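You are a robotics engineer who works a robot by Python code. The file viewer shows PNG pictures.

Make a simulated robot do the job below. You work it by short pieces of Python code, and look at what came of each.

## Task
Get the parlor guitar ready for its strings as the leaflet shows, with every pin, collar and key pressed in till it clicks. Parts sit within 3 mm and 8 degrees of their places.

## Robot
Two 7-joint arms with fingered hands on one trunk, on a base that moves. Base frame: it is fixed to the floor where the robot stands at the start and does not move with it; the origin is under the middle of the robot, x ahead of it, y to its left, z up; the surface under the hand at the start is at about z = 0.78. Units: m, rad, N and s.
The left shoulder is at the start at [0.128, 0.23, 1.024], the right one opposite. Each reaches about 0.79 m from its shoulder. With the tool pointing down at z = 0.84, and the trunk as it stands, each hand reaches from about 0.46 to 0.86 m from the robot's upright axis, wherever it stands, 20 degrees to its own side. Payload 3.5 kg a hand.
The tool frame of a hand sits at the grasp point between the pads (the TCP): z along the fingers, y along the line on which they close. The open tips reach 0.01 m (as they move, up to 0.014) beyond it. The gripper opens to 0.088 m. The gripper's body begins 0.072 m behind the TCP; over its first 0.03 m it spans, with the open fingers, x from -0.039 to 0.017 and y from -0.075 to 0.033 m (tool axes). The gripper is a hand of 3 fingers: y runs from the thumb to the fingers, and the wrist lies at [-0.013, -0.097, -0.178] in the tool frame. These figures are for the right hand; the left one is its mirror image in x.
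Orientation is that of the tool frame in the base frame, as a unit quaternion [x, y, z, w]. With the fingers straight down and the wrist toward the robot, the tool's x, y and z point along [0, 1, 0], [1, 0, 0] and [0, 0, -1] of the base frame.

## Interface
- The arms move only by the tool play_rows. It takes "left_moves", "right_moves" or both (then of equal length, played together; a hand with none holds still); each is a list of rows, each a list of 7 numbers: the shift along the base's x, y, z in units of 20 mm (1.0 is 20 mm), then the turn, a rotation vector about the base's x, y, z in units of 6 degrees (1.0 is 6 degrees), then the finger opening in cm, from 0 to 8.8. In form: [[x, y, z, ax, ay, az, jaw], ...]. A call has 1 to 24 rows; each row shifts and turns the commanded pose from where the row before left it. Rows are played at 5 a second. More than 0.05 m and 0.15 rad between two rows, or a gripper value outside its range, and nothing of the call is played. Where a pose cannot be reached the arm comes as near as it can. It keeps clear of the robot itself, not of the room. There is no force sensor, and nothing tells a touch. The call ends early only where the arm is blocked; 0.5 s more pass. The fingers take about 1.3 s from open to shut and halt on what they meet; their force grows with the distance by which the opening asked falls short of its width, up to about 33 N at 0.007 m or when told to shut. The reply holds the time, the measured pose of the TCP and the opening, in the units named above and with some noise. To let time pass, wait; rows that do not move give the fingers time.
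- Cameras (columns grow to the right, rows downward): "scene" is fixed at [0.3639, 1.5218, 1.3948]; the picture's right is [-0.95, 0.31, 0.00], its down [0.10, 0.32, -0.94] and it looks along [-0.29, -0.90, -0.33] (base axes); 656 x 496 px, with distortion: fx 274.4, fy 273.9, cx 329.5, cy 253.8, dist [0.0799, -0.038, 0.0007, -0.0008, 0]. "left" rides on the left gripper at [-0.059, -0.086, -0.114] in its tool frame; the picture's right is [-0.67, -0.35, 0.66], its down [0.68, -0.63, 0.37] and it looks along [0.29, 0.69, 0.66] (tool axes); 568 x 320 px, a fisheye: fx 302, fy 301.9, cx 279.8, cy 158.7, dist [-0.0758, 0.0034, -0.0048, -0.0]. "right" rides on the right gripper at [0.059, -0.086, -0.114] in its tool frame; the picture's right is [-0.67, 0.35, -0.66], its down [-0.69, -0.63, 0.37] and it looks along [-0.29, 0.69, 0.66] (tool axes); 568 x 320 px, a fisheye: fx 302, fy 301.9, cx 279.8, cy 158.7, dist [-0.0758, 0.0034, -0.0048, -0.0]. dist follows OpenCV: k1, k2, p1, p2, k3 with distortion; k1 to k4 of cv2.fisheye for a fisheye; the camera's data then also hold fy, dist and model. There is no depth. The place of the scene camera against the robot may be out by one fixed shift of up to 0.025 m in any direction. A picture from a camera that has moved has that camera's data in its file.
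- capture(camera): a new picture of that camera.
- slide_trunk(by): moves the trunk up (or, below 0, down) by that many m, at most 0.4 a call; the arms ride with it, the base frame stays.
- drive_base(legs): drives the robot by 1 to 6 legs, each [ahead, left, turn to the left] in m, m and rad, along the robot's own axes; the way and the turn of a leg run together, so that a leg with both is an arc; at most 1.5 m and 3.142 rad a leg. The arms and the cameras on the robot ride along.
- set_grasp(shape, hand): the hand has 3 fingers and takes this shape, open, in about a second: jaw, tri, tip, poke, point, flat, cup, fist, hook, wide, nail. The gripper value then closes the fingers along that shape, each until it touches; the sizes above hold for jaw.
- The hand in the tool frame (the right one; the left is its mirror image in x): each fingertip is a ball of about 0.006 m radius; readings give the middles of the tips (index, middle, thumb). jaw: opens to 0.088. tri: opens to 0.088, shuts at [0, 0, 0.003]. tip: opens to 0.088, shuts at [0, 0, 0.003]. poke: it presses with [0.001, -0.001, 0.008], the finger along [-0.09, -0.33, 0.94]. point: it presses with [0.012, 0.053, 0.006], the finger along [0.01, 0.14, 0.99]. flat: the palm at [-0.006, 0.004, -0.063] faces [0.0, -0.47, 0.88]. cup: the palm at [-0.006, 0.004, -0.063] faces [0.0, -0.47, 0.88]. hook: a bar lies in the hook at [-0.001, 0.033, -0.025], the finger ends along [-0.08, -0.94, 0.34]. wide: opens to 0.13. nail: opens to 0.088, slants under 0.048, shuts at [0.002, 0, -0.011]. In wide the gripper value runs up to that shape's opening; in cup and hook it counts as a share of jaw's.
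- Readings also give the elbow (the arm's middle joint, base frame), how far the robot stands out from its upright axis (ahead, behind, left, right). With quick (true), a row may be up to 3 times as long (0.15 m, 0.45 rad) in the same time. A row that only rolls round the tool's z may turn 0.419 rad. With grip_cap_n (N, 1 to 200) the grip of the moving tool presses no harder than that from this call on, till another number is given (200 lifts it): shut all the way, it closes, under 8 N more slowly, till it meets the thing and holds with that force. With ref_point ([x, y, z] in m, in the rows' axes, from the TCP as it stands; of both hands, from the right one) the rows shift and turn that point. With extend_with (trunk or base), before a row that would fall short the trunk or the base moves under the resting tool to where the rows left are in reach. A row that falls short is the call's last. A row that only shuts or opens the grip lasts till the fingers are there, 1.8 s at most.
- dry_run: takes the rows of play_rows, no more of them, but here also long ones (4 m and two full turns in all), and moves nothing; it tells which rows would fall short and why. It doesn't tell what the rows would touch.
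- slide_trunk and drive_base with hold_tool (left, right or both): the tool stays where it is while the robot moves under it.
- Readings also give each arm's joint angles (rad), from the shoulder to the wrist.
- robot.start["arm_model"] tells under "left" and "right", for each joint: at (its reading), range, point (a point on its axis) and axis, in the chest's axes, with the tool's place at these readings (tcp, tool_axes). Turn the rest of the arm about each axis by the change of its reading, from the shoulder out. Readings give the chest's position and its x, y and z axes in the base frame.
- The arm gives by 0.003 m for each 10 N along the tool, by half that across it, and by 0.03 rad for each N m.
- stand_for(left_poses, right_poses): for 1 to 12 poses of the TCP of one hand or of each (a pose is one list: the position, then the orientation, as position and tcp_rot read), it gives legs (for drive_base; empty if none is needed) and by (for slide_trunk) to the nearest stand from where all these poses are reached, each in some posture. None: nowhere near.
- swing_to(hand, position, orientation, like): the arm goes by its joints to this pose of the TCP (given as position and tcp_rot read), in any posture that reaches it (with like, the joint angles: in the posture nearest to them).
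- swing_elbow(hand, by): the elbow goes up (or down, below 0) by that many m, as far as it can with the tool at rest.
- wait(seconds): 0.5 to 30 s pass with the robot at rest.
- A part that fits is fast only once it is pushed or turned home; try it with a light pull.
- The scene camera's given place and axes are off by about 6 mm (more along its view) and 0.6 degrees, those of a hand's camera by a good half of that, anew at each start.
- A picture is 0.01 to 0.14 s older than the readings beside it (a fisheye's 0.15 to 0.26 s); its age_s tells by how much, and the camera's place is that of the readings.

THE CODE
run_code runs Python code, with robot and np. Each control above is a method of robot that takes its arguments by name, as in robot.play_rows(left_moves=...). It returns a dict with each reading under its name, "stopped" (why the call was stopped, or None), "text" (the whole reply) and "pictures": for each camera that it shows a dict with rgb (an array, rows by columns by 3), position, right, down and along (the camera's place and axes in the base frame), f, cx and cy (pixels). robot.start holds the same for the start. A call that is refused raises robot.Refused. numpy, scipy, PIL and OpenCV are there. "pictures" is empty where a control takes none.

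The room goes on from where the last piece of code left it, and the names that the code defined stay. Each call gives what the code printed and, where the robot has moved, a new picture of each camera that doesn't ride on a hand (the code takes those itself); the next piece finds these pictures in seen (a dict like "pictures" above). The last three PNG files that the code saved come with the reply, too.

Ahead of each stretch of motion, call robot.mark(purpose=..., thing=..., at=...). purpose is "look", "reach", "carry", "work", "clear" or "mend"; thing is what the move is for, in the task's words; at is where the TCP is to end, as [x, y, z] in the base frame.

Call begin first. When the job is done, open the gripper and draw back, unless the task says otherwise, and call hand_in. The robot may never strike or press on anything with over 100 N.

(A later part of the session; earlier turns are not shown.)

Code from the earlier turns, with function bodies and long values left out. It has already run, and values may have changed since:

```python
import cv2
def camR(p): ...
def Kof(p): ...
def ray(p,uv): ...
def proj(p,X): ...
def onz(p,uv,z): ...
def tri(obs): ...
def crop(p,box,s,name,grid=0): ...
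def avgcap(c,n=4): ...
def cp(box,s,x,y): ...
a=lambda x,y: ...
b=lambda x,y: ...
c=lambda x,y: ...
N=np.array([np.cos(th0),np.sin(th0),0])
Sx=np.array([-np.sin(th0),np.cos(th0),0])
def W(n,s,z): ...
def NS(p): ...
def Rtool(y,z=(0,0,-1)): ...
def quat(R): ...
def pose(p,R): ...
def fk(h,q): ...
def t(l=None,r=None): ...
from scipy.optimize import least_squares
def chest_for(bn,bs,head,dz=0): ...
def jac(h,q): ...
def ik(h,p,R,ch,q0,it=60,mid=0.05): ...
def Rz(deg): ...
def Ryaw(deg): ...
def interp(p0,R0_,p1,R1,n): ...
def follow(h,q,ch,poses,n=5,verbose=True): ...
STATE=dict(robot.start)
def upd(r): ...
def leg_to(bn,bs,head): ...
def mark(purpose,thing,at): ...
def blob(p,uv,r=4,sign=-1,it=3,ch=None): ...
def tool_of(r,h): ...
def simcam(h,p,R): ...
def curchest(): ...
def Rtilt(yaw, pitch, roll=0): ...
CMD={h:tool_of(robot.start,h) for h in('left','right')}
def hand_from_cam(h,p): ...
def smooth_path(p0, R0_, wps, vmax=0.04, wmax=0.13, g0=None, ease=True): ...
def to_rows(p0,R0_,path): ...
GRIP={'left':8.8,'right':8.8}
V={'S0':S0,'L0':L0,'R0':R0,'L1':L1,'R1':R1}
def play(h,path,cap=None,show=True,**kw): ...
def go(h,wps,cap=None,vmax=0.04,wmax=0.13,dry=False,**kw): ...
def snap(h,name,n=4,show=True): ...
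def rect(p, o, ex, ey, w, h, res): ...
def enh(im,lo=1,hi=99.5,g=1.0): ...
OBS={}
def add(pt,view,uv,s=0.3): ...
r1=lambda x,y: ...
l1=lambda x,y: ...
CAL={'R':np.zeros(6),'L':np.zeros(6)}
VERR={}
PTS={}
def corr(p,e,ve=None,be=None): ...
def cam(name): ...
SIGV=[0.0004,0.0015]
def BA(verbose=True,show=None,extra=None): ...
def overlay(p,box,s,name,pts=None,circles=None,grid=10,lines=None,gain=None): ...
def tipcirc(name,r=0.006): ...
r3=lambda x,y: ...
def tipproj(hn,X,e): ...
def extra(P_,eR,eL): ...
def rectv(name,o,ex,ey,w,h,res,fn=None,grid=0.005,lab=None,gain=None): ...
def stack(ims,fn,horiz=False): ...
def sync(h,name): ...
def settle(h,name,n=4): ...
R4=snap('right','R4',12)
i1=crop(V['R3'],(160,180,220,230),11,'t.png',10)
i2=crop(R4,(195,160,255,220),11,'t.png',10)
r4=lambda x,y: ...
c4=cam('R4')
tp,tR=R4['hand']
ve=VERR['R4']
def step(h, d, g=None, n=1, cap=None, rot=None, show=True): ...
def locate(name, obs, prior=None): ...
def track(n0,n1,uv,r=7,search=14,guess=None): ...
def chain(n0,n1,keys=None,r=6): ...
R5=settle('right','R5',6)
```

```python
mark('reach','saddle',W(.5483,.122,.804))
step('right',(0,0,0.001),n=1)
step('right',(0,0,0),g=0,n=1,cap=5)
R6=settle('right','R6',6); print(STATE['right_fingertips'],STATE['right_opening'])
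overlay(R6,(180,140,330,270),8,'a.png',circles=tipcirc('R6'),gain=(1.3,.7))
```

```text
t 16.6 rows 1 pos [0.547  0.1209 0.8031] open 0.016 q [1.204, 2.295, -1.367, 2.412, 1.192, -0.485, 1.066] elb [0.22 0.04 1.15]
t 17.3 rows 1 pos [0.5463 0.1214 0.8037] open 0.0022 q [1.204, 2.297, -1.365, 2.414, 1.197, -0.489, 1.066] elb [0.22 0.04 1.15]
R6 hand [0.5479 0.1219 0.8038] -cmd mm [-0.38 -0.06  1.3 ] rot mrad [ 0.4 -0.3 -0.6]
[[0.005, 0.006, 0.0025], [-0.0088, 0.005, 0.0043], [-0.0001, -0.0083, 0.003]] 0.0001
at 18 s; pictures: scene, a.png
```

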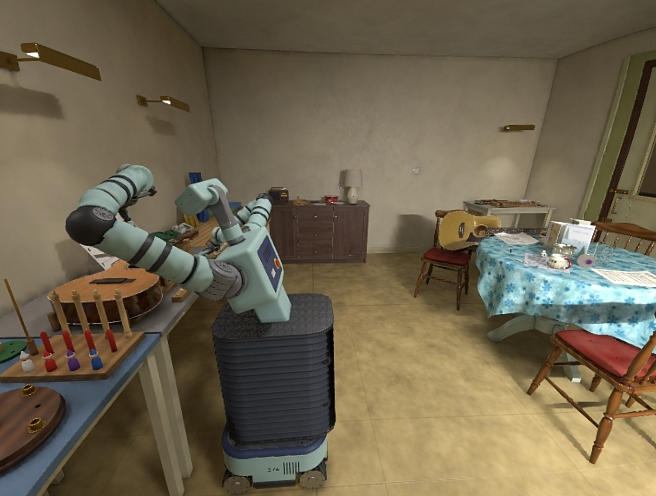

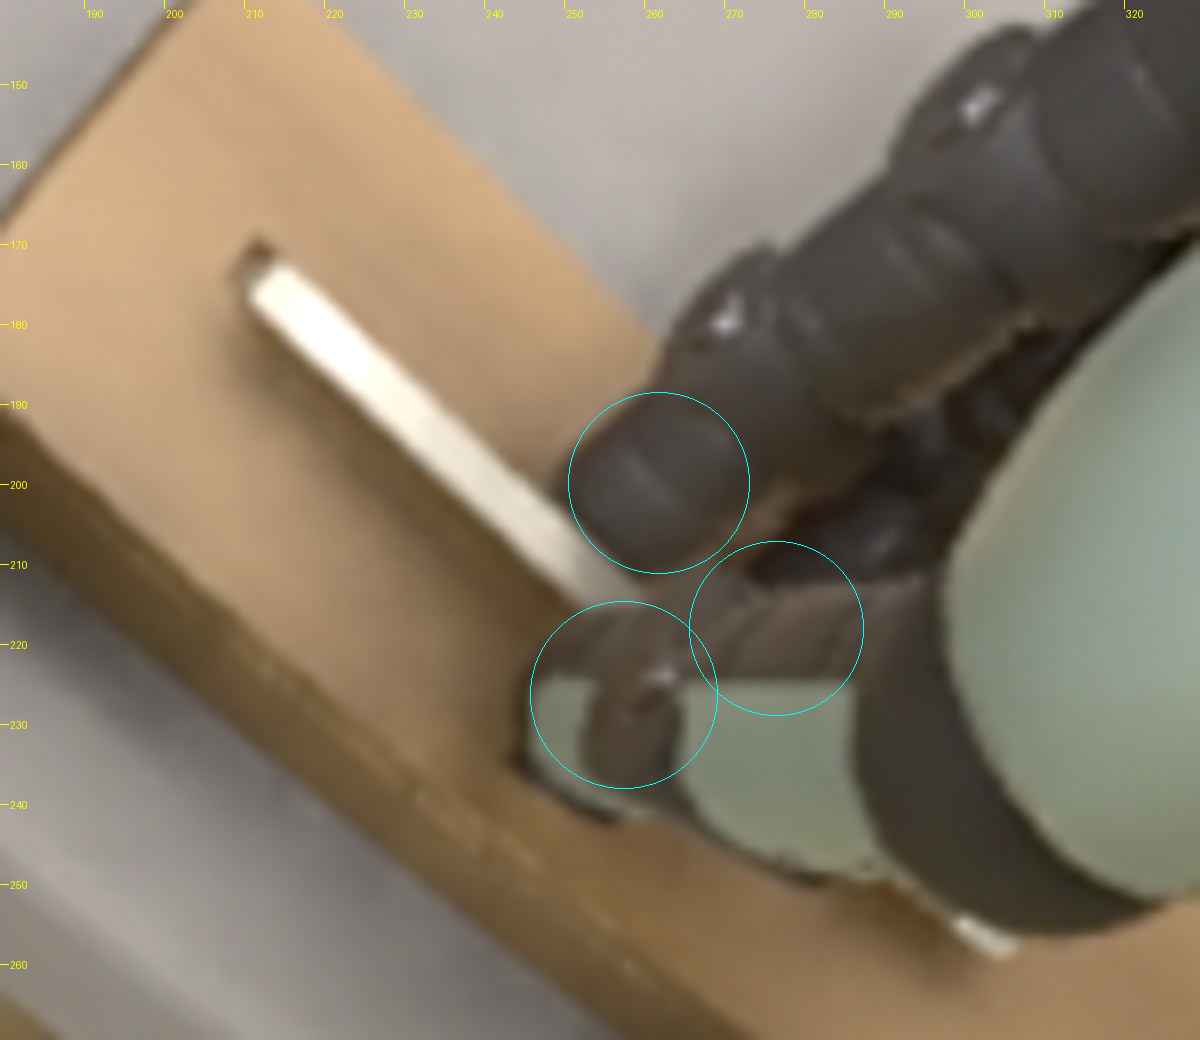

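```python
def locate(name,obs,prior=None):
    X=np.array([PTS[k] for k in obs]); uv=np.array([obs[k] for k in obs])
    f=lambda ve:np.r_[((proj(corr(V[name],CAL[name[0]],ve),X)-uv)/0.2).ravel(),ve/np.array([.0008]*3+[.002]*3)]
    s=least_squares(f,np.zeros(6),x_scale=1e-3,loss='soft_l1',f_scale=1.5); VERR[name]=s.x; return s.x
R6=snap('right','R6',12)
chain('R4','R5');o6=chain('R4','R6')
stack([rectv('R3',W(.56,.17,.802),-Sx,-N,.10,.025,.00008),rectv('R4',W(.56,.17,.802),-Sx,-N,.10,.025,.00008),rectv('R6',W(.56,.17,.802),-Sx,-N,.10,.025,.00008),rectv('R6',W(.56,.17,.796),-Sx,-N,.10,.025,.00008)],'a.png')
crop(R6,(235,190,320,275),12,'b.png',10)
```

```text
R6 hand [0.5479 0.1219 0.8038] -cmd mm [-0.38 -0.06  1.3 ] rot mrad [ 0.4 -0.3 -0.6]
R5 moved mm [-0.09  0.21 -3.4 ] ve [ 0.4  0.3  0.4  1.  -4.2 -0. ] 12 res 2.65
R6 moved mm [-0.48  0.37 -2.67] ve [ 0.1  0.5  0.7  0.4 -3.5 -0.5] 11 res 0.7
at 18 s; pictures: a.png, b.png
```

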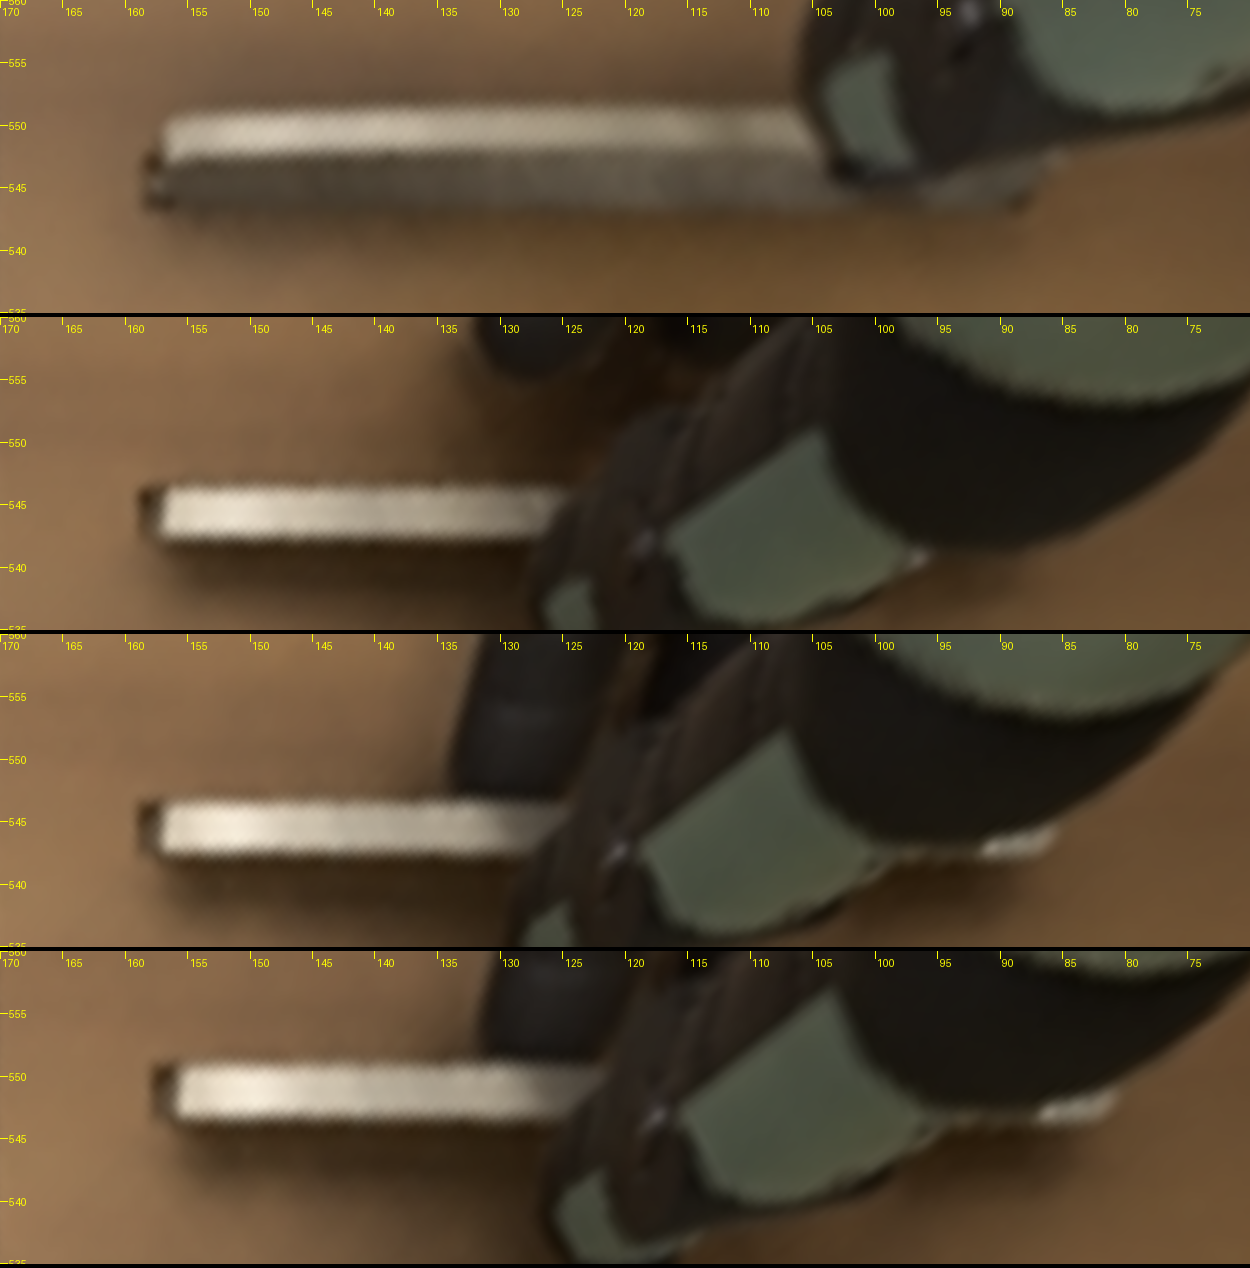

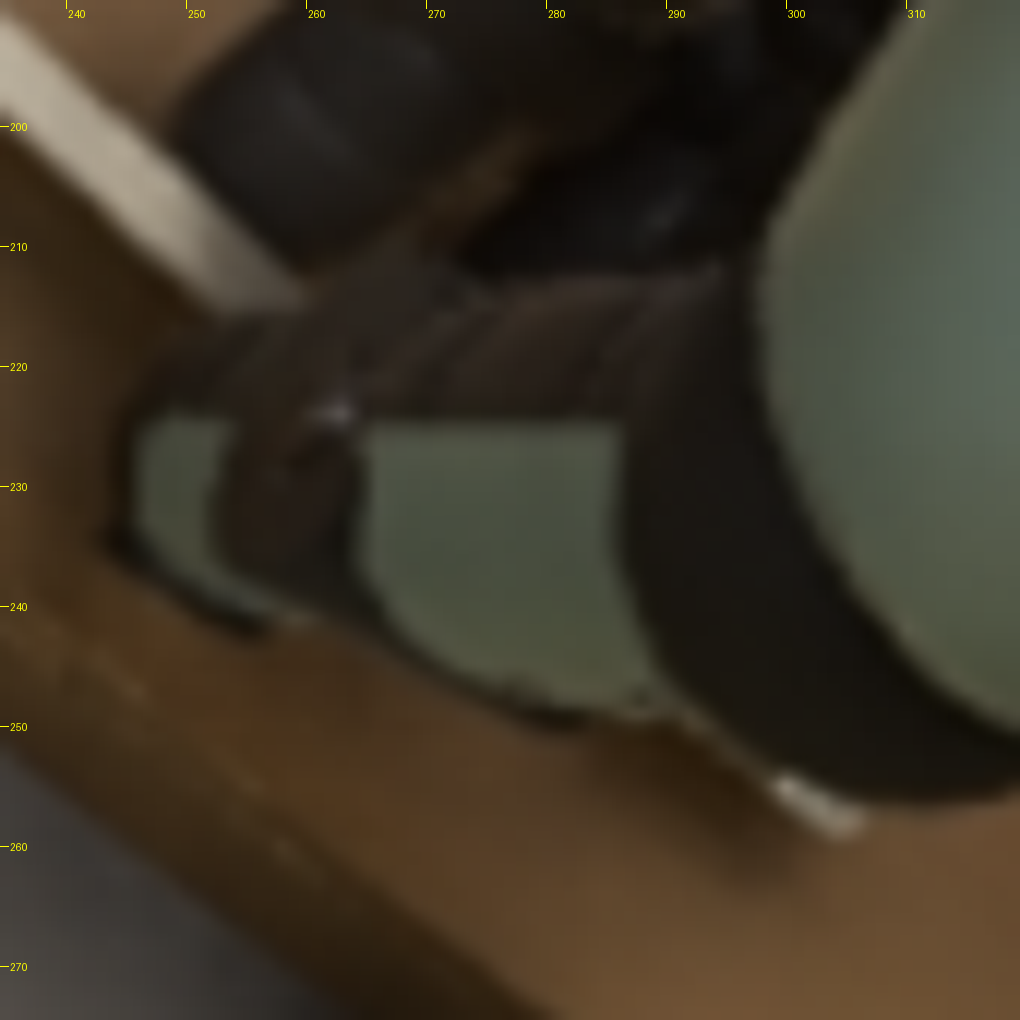

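```python
mark('mend','saddle',W(.549,.122,.801))
step('right',(0,0,0),g=1.4,n=1,cap=5)
step('right',(0.001,0,-0.0045),n=3)
R7=settle('right','R7',6); print(STATE['right_fingertips'],STATE['right_opening'])
o=chain('R4','R7')
overlay(R7,(180,140,330,270),8,'a.png',circles=tipcirc('R7'),gain=(1.3,.7))
```

```text
t 19.3 rows 1 pos [0.5468 0.1212 0.8029] open 0.0186 q [1.206, 2.295, -1.368, 2.414, 1.189, -0.487, 1.073] elb [0.22 0.04 1.15]
t 20.4 rows 3 pos [0.5481 0.1223 0.8025] open 0.0145 q [1.204, 2.285, -1.367, 2.407, 1.183, -0.49, 1.079] elb [0.22 0.04 1.15]
R7 hand [0.5485 0.1236 0.8031] -cmd mm [-0.85  1.62  5.06] rot mrad [ 1.1 -3.7 -0.3]
[[0.0053, 0.0119, 0.003], [-0.0082, 0.0122, 0.0029], [-0.0001, -0.0111, 0.0016]] 0.013
R7 moved mm [ 0.9   0.8  -3.75] ve [ 0.6 -0.9  0.4  0.8 -2.8 -0.2] 11 res 1.14
at 21 s; pictures: scene, a.png
```

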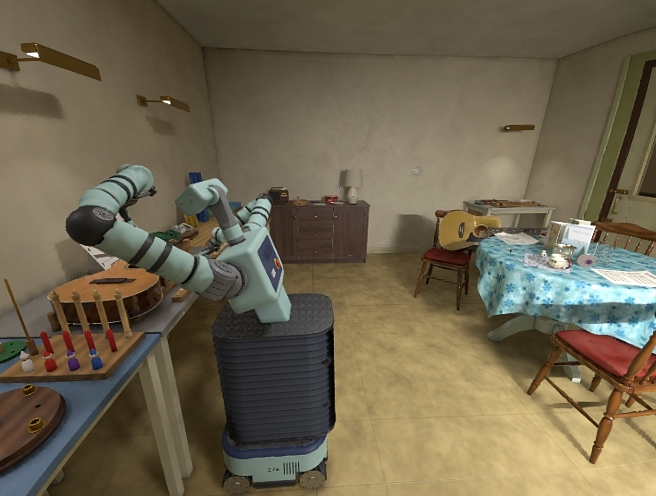

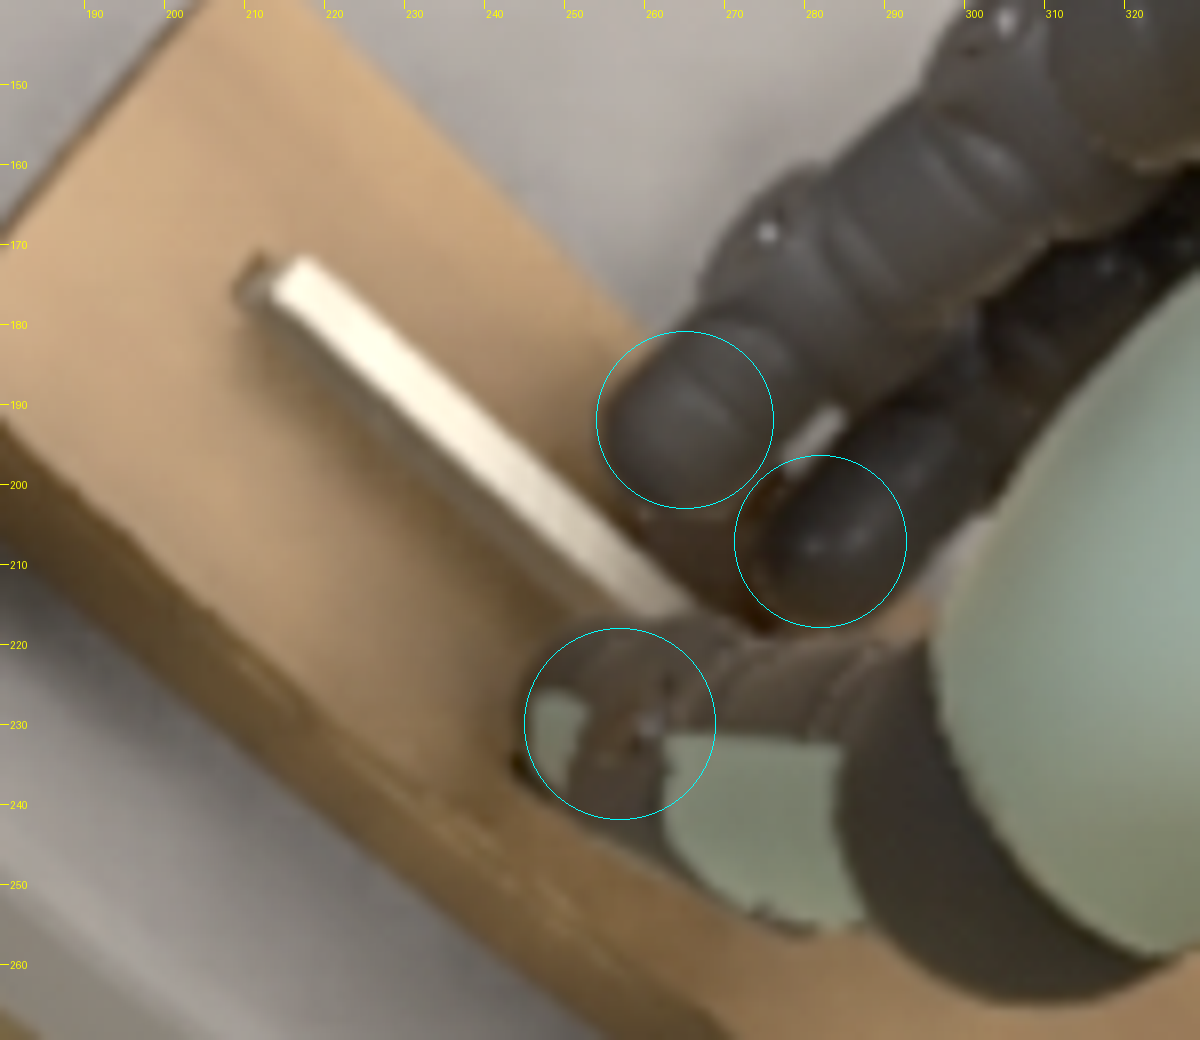

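```python
mark('reach','saddle',W(.55,.122,.804))
step('right',(0.0008,0,0.004),n=2)
step('right',(0,0,0),g=0,n=1,cap=10)
R8=settle('right','R8',6); print(STATE['right_fingertips'],STATE['right_opening'])
o=chain('R4','R8')
overlay(R8,(180,140,330,270),8,'a.png',circles=tipcirc('R8'),gain=(1.3,.7))
stack([rectv('R3',W(.56,.17,.802),-Sx,-N,.10,.025,.00008),rectv('R7',W(.56,.17,.802),-Sx,-N,.10,.025,.00008),rectv('R8',W(.56,.17,.802),-Sx,-N,.10,.025,.00008)],'b.png')
```

```text
t 21.8 rows 2 pos [0.5486 0.1228 0.8029] open 0.013 q [1.203, 2.29, -1.356, 2.409, 1.199, -0.49, 1.07] elb [0.22 0.04 1.15]
t 22.8 rows 1 pos [0.5482 0.122  0.802 ] open 0.0003 q [1.203, 2.29, -1.358, 2.409, 1.201, -0.49, 1.068] elb [0.22 0.04 1.14]
R8 hand [0.5497 0.1223 0.8045] -cmd mm [-0.36  0.33  2.49] rot mrad [ 0.6 -2.6  0.6]
[[0.005, 0.003, 0.0046], [-0.0088, 0.0031, 0.0036], [0.0, -0.0092, 0.0025]] 0.0
R8 moved mm [ 0.94  0.73 -2.26] ve [-0.3  0.6  0.5  1.7 -1.9 -0.9] 11 res 1.47
at 23 s; pictures: scene, a.png, b.png
```

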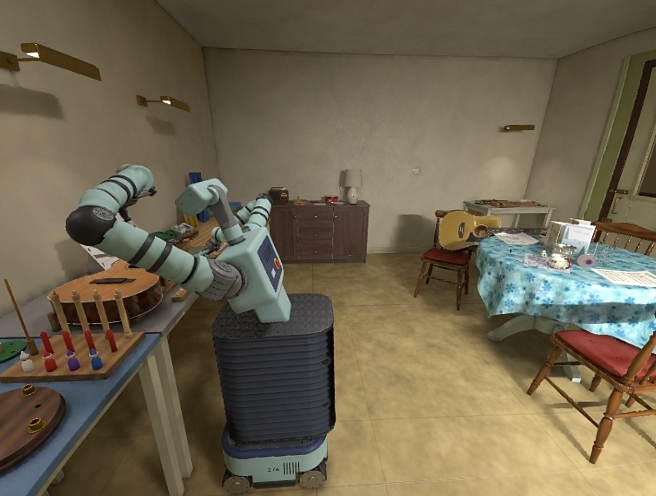

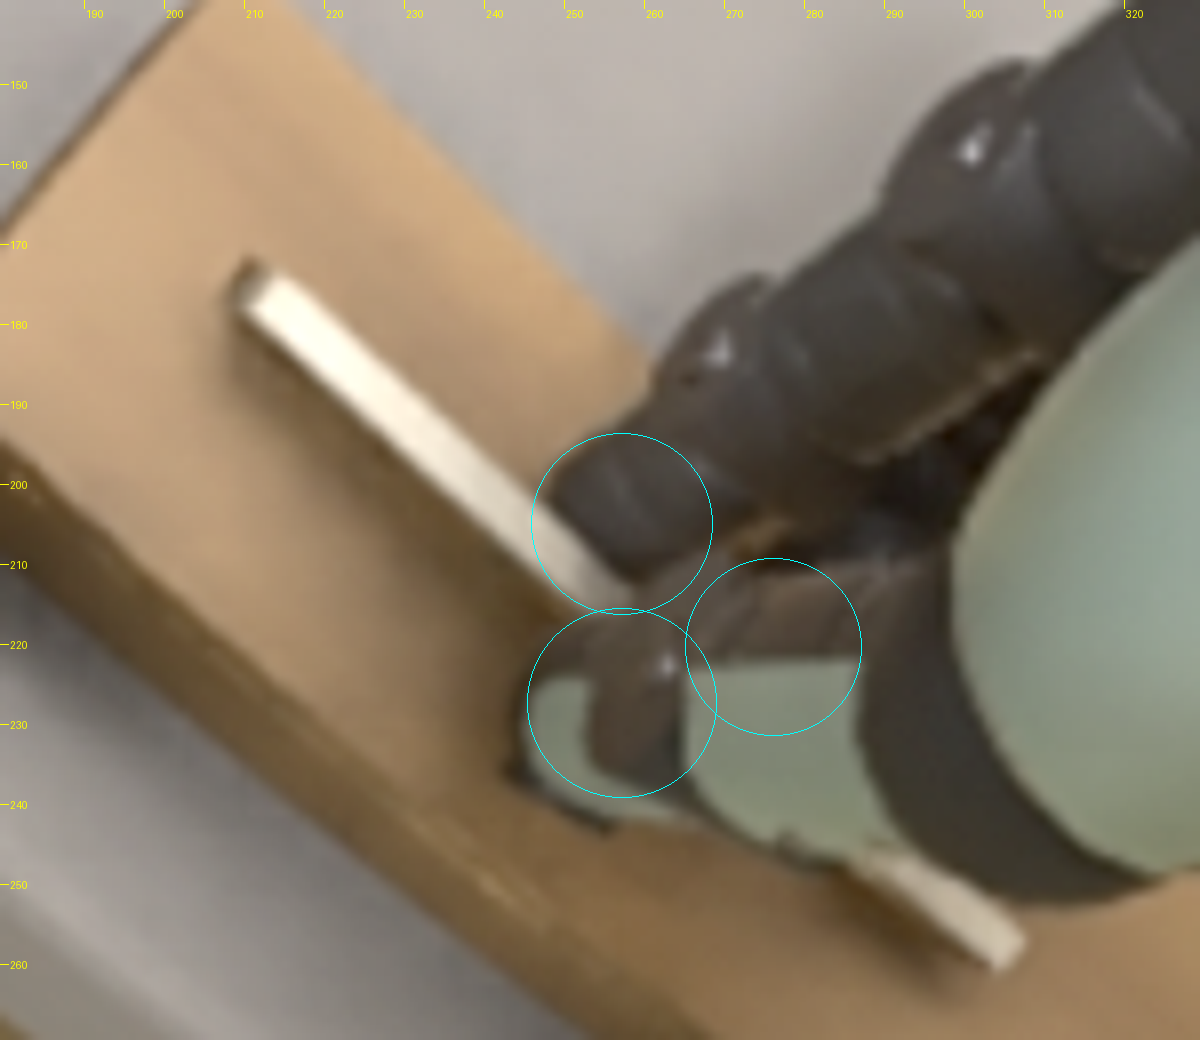

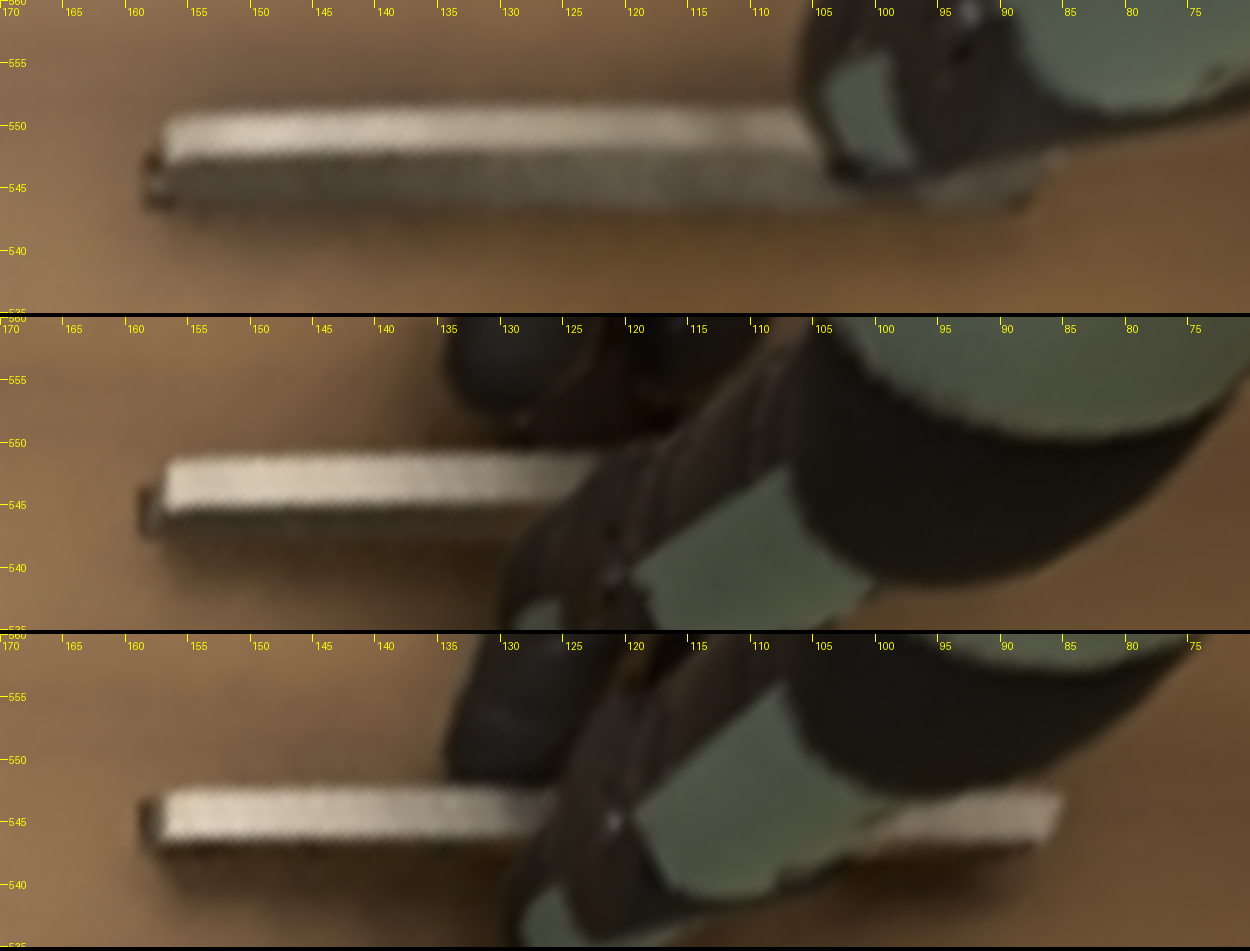

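```python
mark('carry','saddle',W(.553,.122,.804))
step('right',(0.0035,0,0.0002),n=2)
R9=settle('right','R9',6); print(STATE['right_fingertips'],STATE['right_opening'])
o=chain('R4','R9')
overlay(R9,(180,140,330,270),8,'a.png',circles=tipcirc('R9'),gain=(1.3,.7))
stack([rectv('R3',W(.56,.17,.802),-Sx,-N,.10,.025,.00008),rectv('R8',W(.56,.17,.802),-Sx,-N,.10,.025,.00008),rectv('R9',W(.56,.17,.802),-Sx,-N,.10,.025,.00008)],'b.png')
```

```text
t 24.0 rows 2 pos [0.552  0.1214 0.8026] open 0.0 q [1.203, 2.279, -1.351, 2.4, 1.206, -0.499, 1.07] elb [0.22 0.04 1.14]
R9 hand [0.5515 0.1205 0.8033] -cmd mm [-2.06 -1.51  1.09] rot mrad [ 2.6 -0.5 -1. ]
[[0.0059, 0.0031, 0.0041], [-0.0107, 0.0024, 0.0029], [-0.0002, -0.0083, 0.0031]] 0.0
R9 moved mm [ 4.4   0.41 -3.  ] ve [ 1.7  1.6  0.9  0.8 -3.6 -0.6] 11 res 1.7
at 24 s; pictures: scene, a.png, b.png
```

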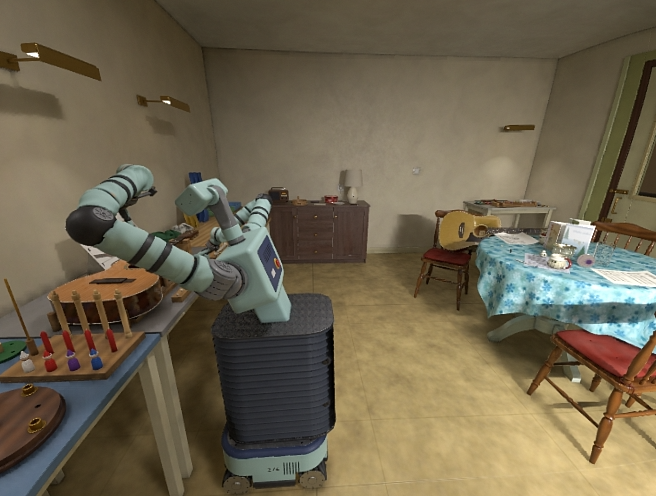

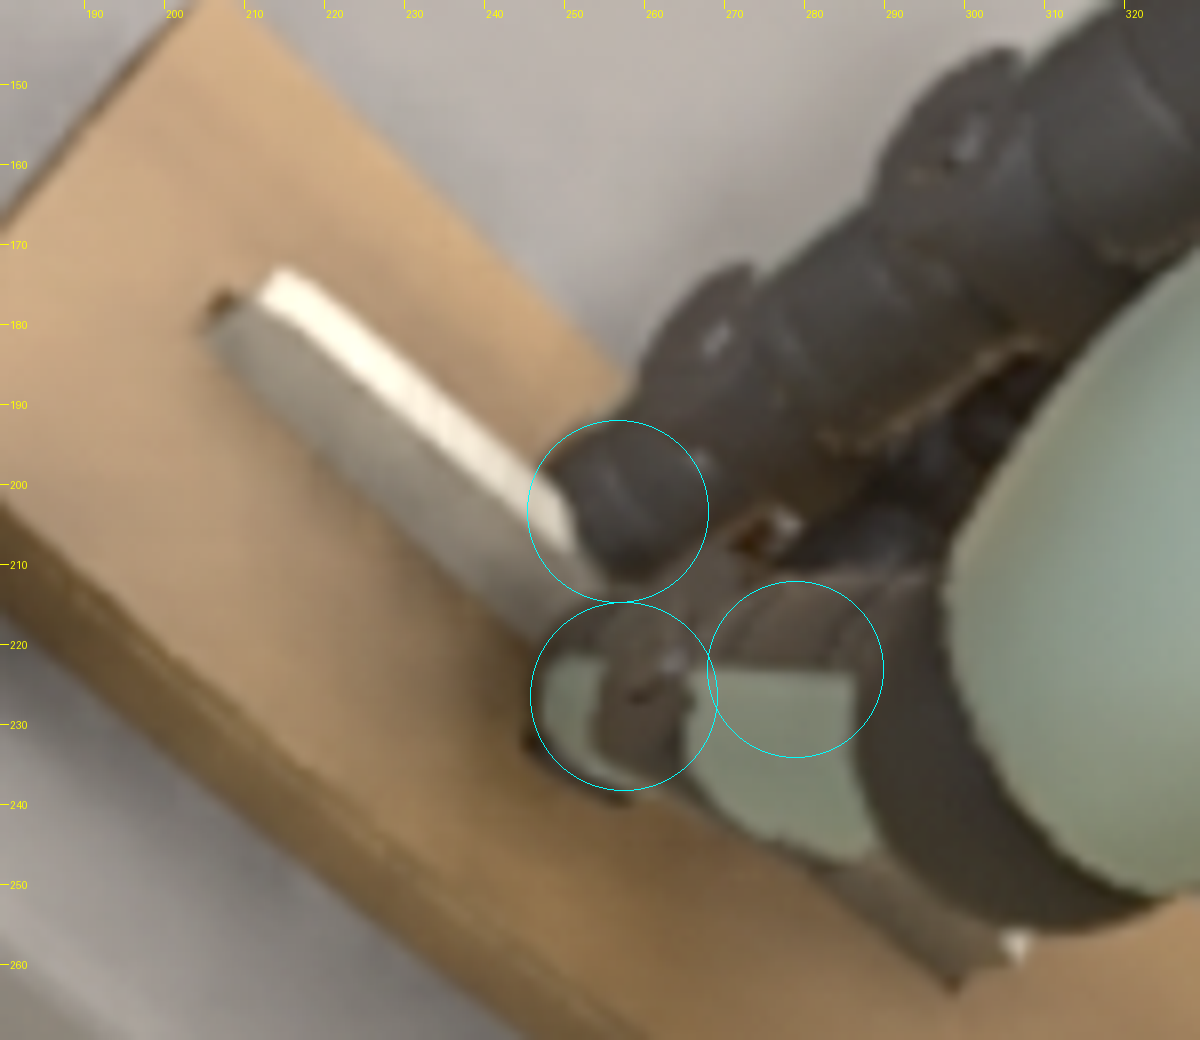

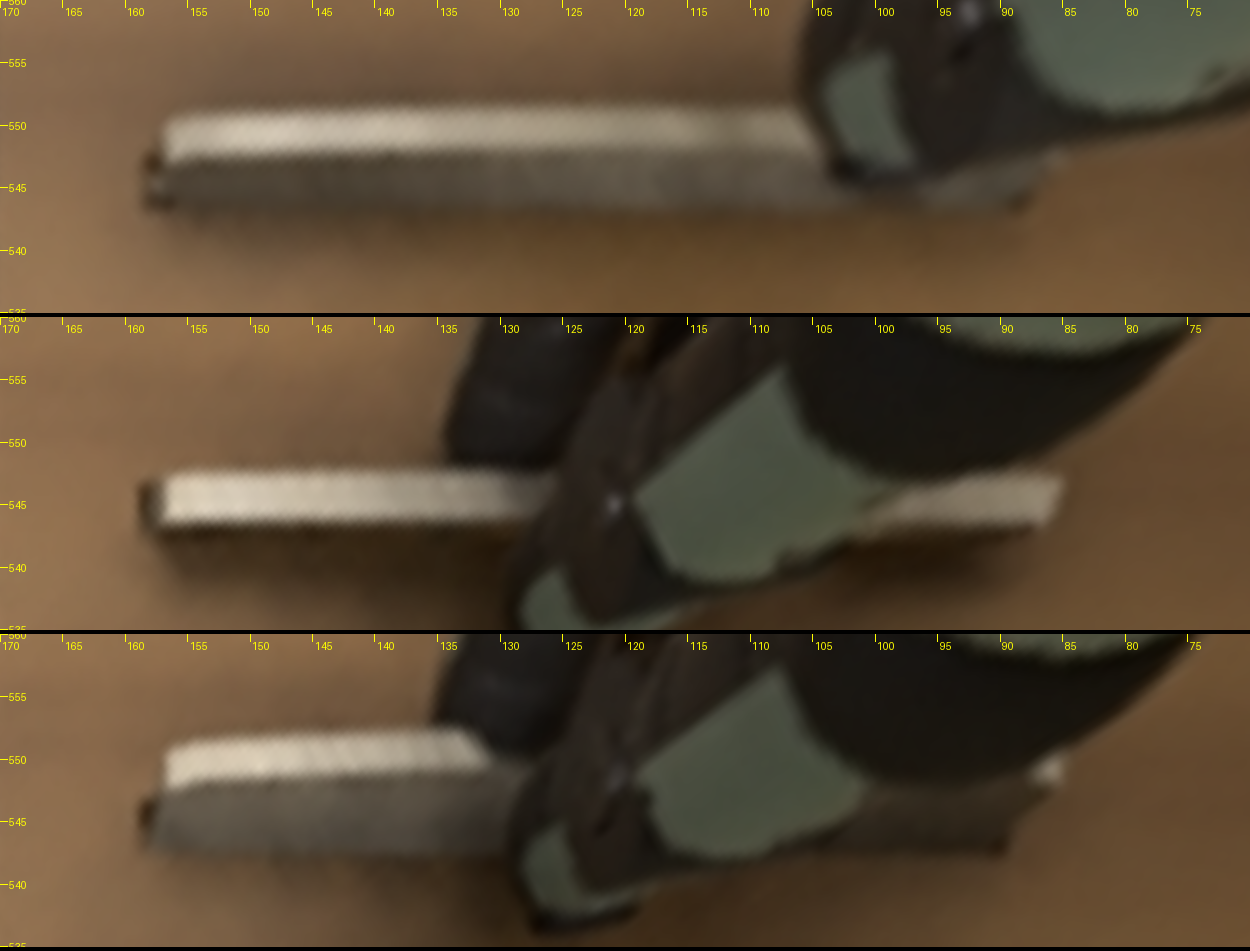

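```python
mark('carry','saddle',W(.758,.476,.92))
step('right',(0,0,0.02),n=4)
R10=settle('right','R10',6); print(STATE['right_fingertips'],STATE['right_opening'])
o=chain('R4','R10')
overlay(R10,(170,150,330,285),8,'a.png',circles=tipcirc('R10'),gain=(1.3,.7))
```

```text
t 25.8 rows 4 pos [0.5529 0.1212 0.8226] open 0.0 q [1.185, 2.328, -1.278, 2.403, 1.365, -0.504, 0.958] elb [0.22 0.05 1.15]
R10 hand [0.5513 0.1212 0.8232] -cmd mm [-2.27 -0.76  1.05] rot mrad [ 1.5 -2.8 -1.6]
[[0.0069, 0.0001, 0.003], [-0.0091, 0.0034, 0.0031], [0.0005, -0.0079, 0.0022]] 0.0
R10 moved mm [ 4.11 -0.29 16.01] ve [ 1.3  0.2 -0.   2.3 -2.3 -0.4] 10 res 1.08
at 26 s; pictures: scene, a.png
```

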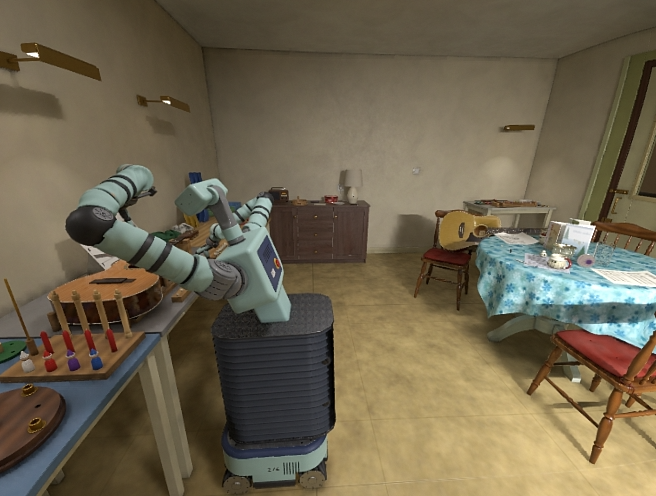

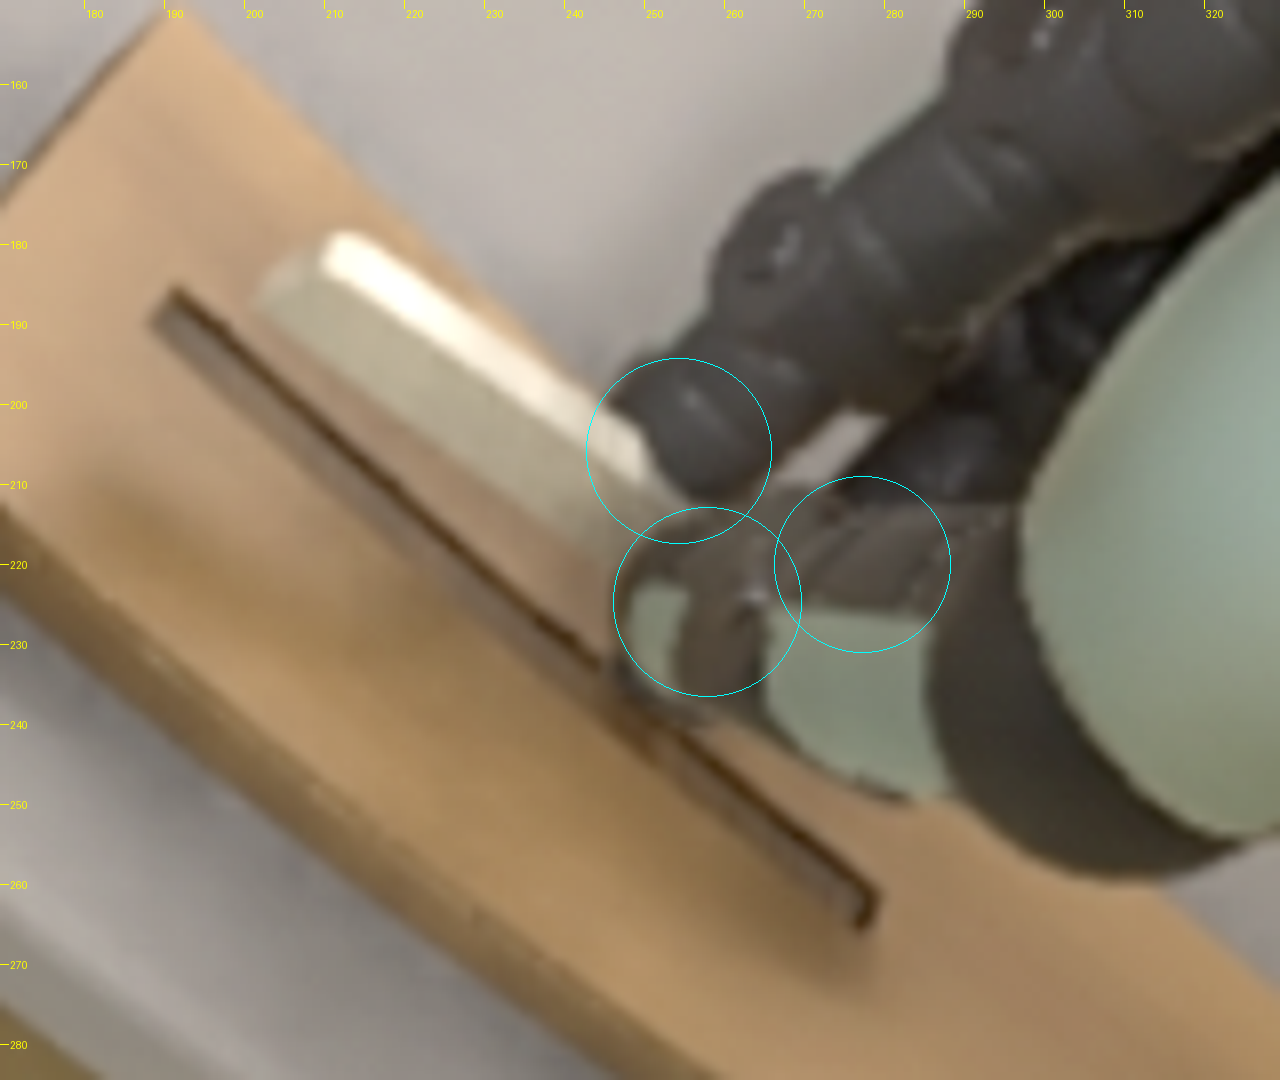

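```python
for k in ['h0','h5']: print(k,NS(PTS[k]))
zb=np.mean([PTS[f'h{i}'][2] for i in range(6)]); print(zb)
stack([rectv('L1b',W(.70,.515,zb),N,-Sx,.115,.06,.0001,gain=(2,.8)),rectv('R1',W(.70,.515,zb),N,-Sx,.115,.06,.0001,gain=(2,.8))],'a.png')
wps=[(W(.56,.14,.92),Ryaw(12),0),(W(.68,.36,.965),Ryaw(60),0),(W(.757,.476,.945),Ryaw(85),0)]
go('right',wps,dry=True)
```

```text
h0 [0.7286 0.491  0.9063]
h5 [0.786  0.4908 0.9065]
0.9064174177608453
14 every row is in reach
right fingertips at the last pose, as now bent (base frame): [[0.843, 0.279, 0.942], [0.859, 0.276, 0.942], [0.847, 0.268, 0.943]]
at 26 s; pictures: scene, a.png
```

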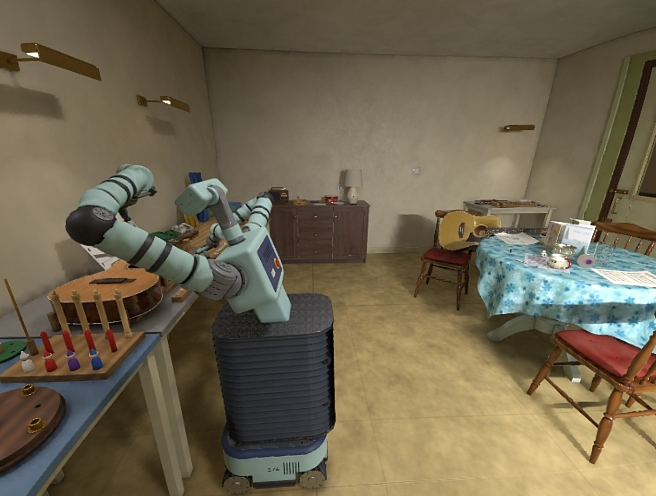

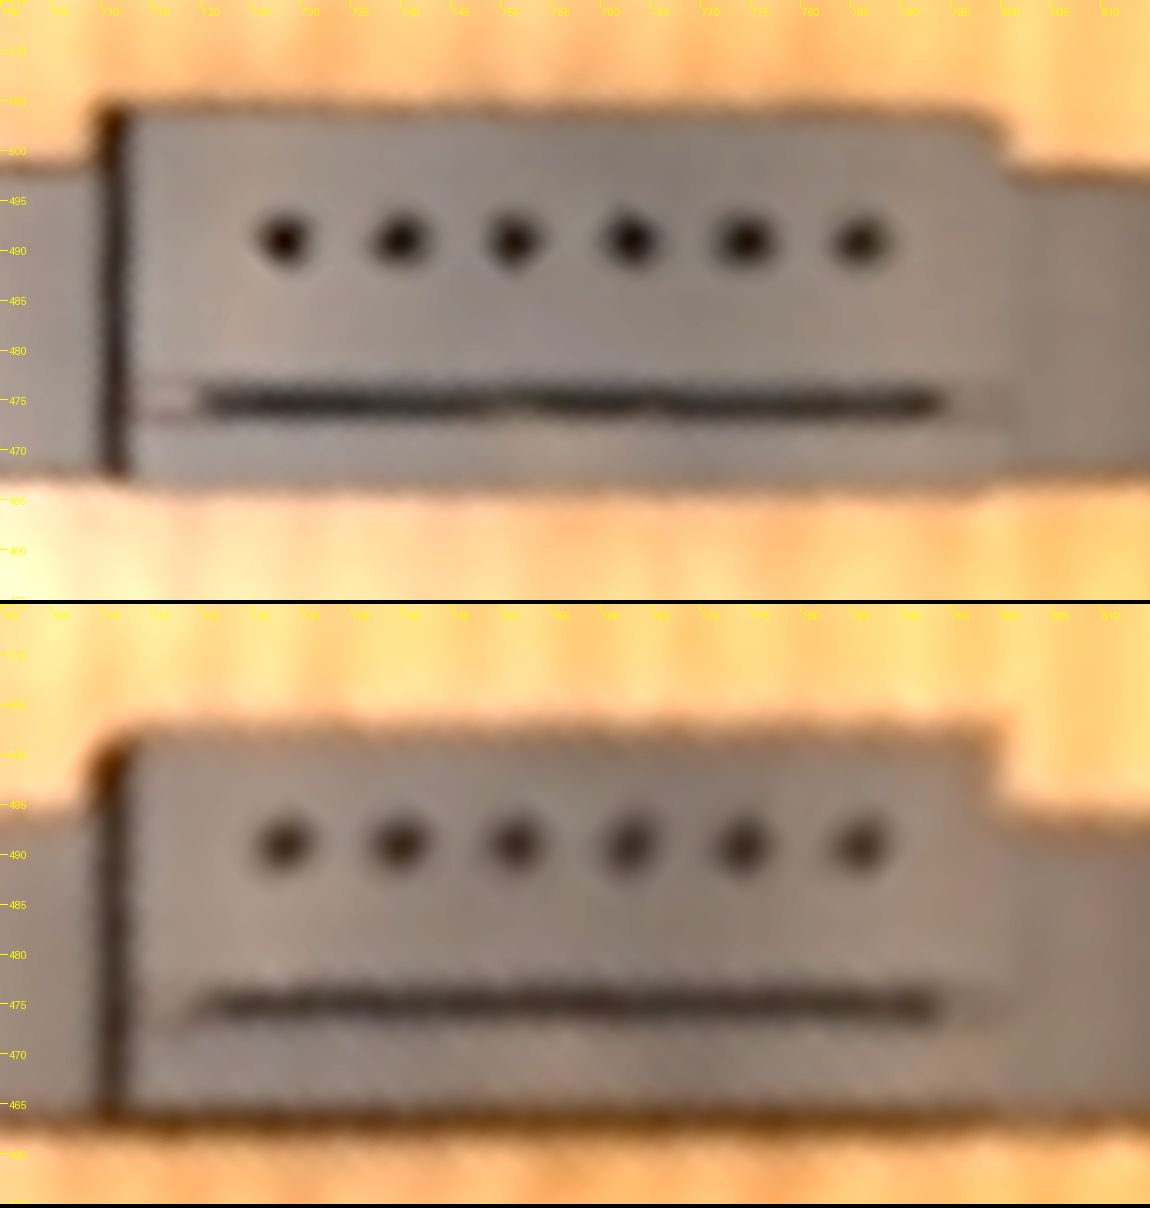

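```python
wps=[(W(.56,.14,.92),Ryaw(12),0),(W(.68,.36,.965),Ryaw(60),0),(W(.757,.477,.955),Ryaw(83),0),(W(.757,.478,.935),Ryaw(83),0)]
r=go('right',wps,vmax=0.035)
R11=settle('right','R11',6); print(STATE['right_fingertips'],STATE['right_opening'])
L2=snap('left','L2',6)
overlay(R11,(150,110,350,290),6,'a.png',pts=proj(cam('R11'),[PTS[f'h{i}'] for i in range(6)]),circles=tipcirc('R11'),gain=(1.6,.7))
overlay(L2,(360,50,480,165),9,'b.png',gain=(1.3,.7))
overlay(R11,(0,0,568,320),2.3,'c.png',grid=20)
```

```text
t 30.0 rows 17 pos [0.7561 0.4786 0.9357] open 0.0 q [1.749, 0.827, -0.88, 1.332, 2.321, -1.642, -0.073] elb [0.55 0.2  1.02]
R11 hand [0.756 0.478 0.935] -cmd mm [-0.95  0.03 -0.04] rot mrad [ 2.4 -1.1 -0.2]
[[0.0062, 0.0022, 0.0024], [-0.0097, 0.0028, 0.0023], [0.0008, -0.0077, 0.0026]] 0.0
L2 hand [0.6122 0.6024 1.1248] -cmd mm [-0.36 -0.08  0.28] rot mrad [-0.2 -1.  -0.5]
at 31 s; pictures: scene, a.png, b.png, c.png
```

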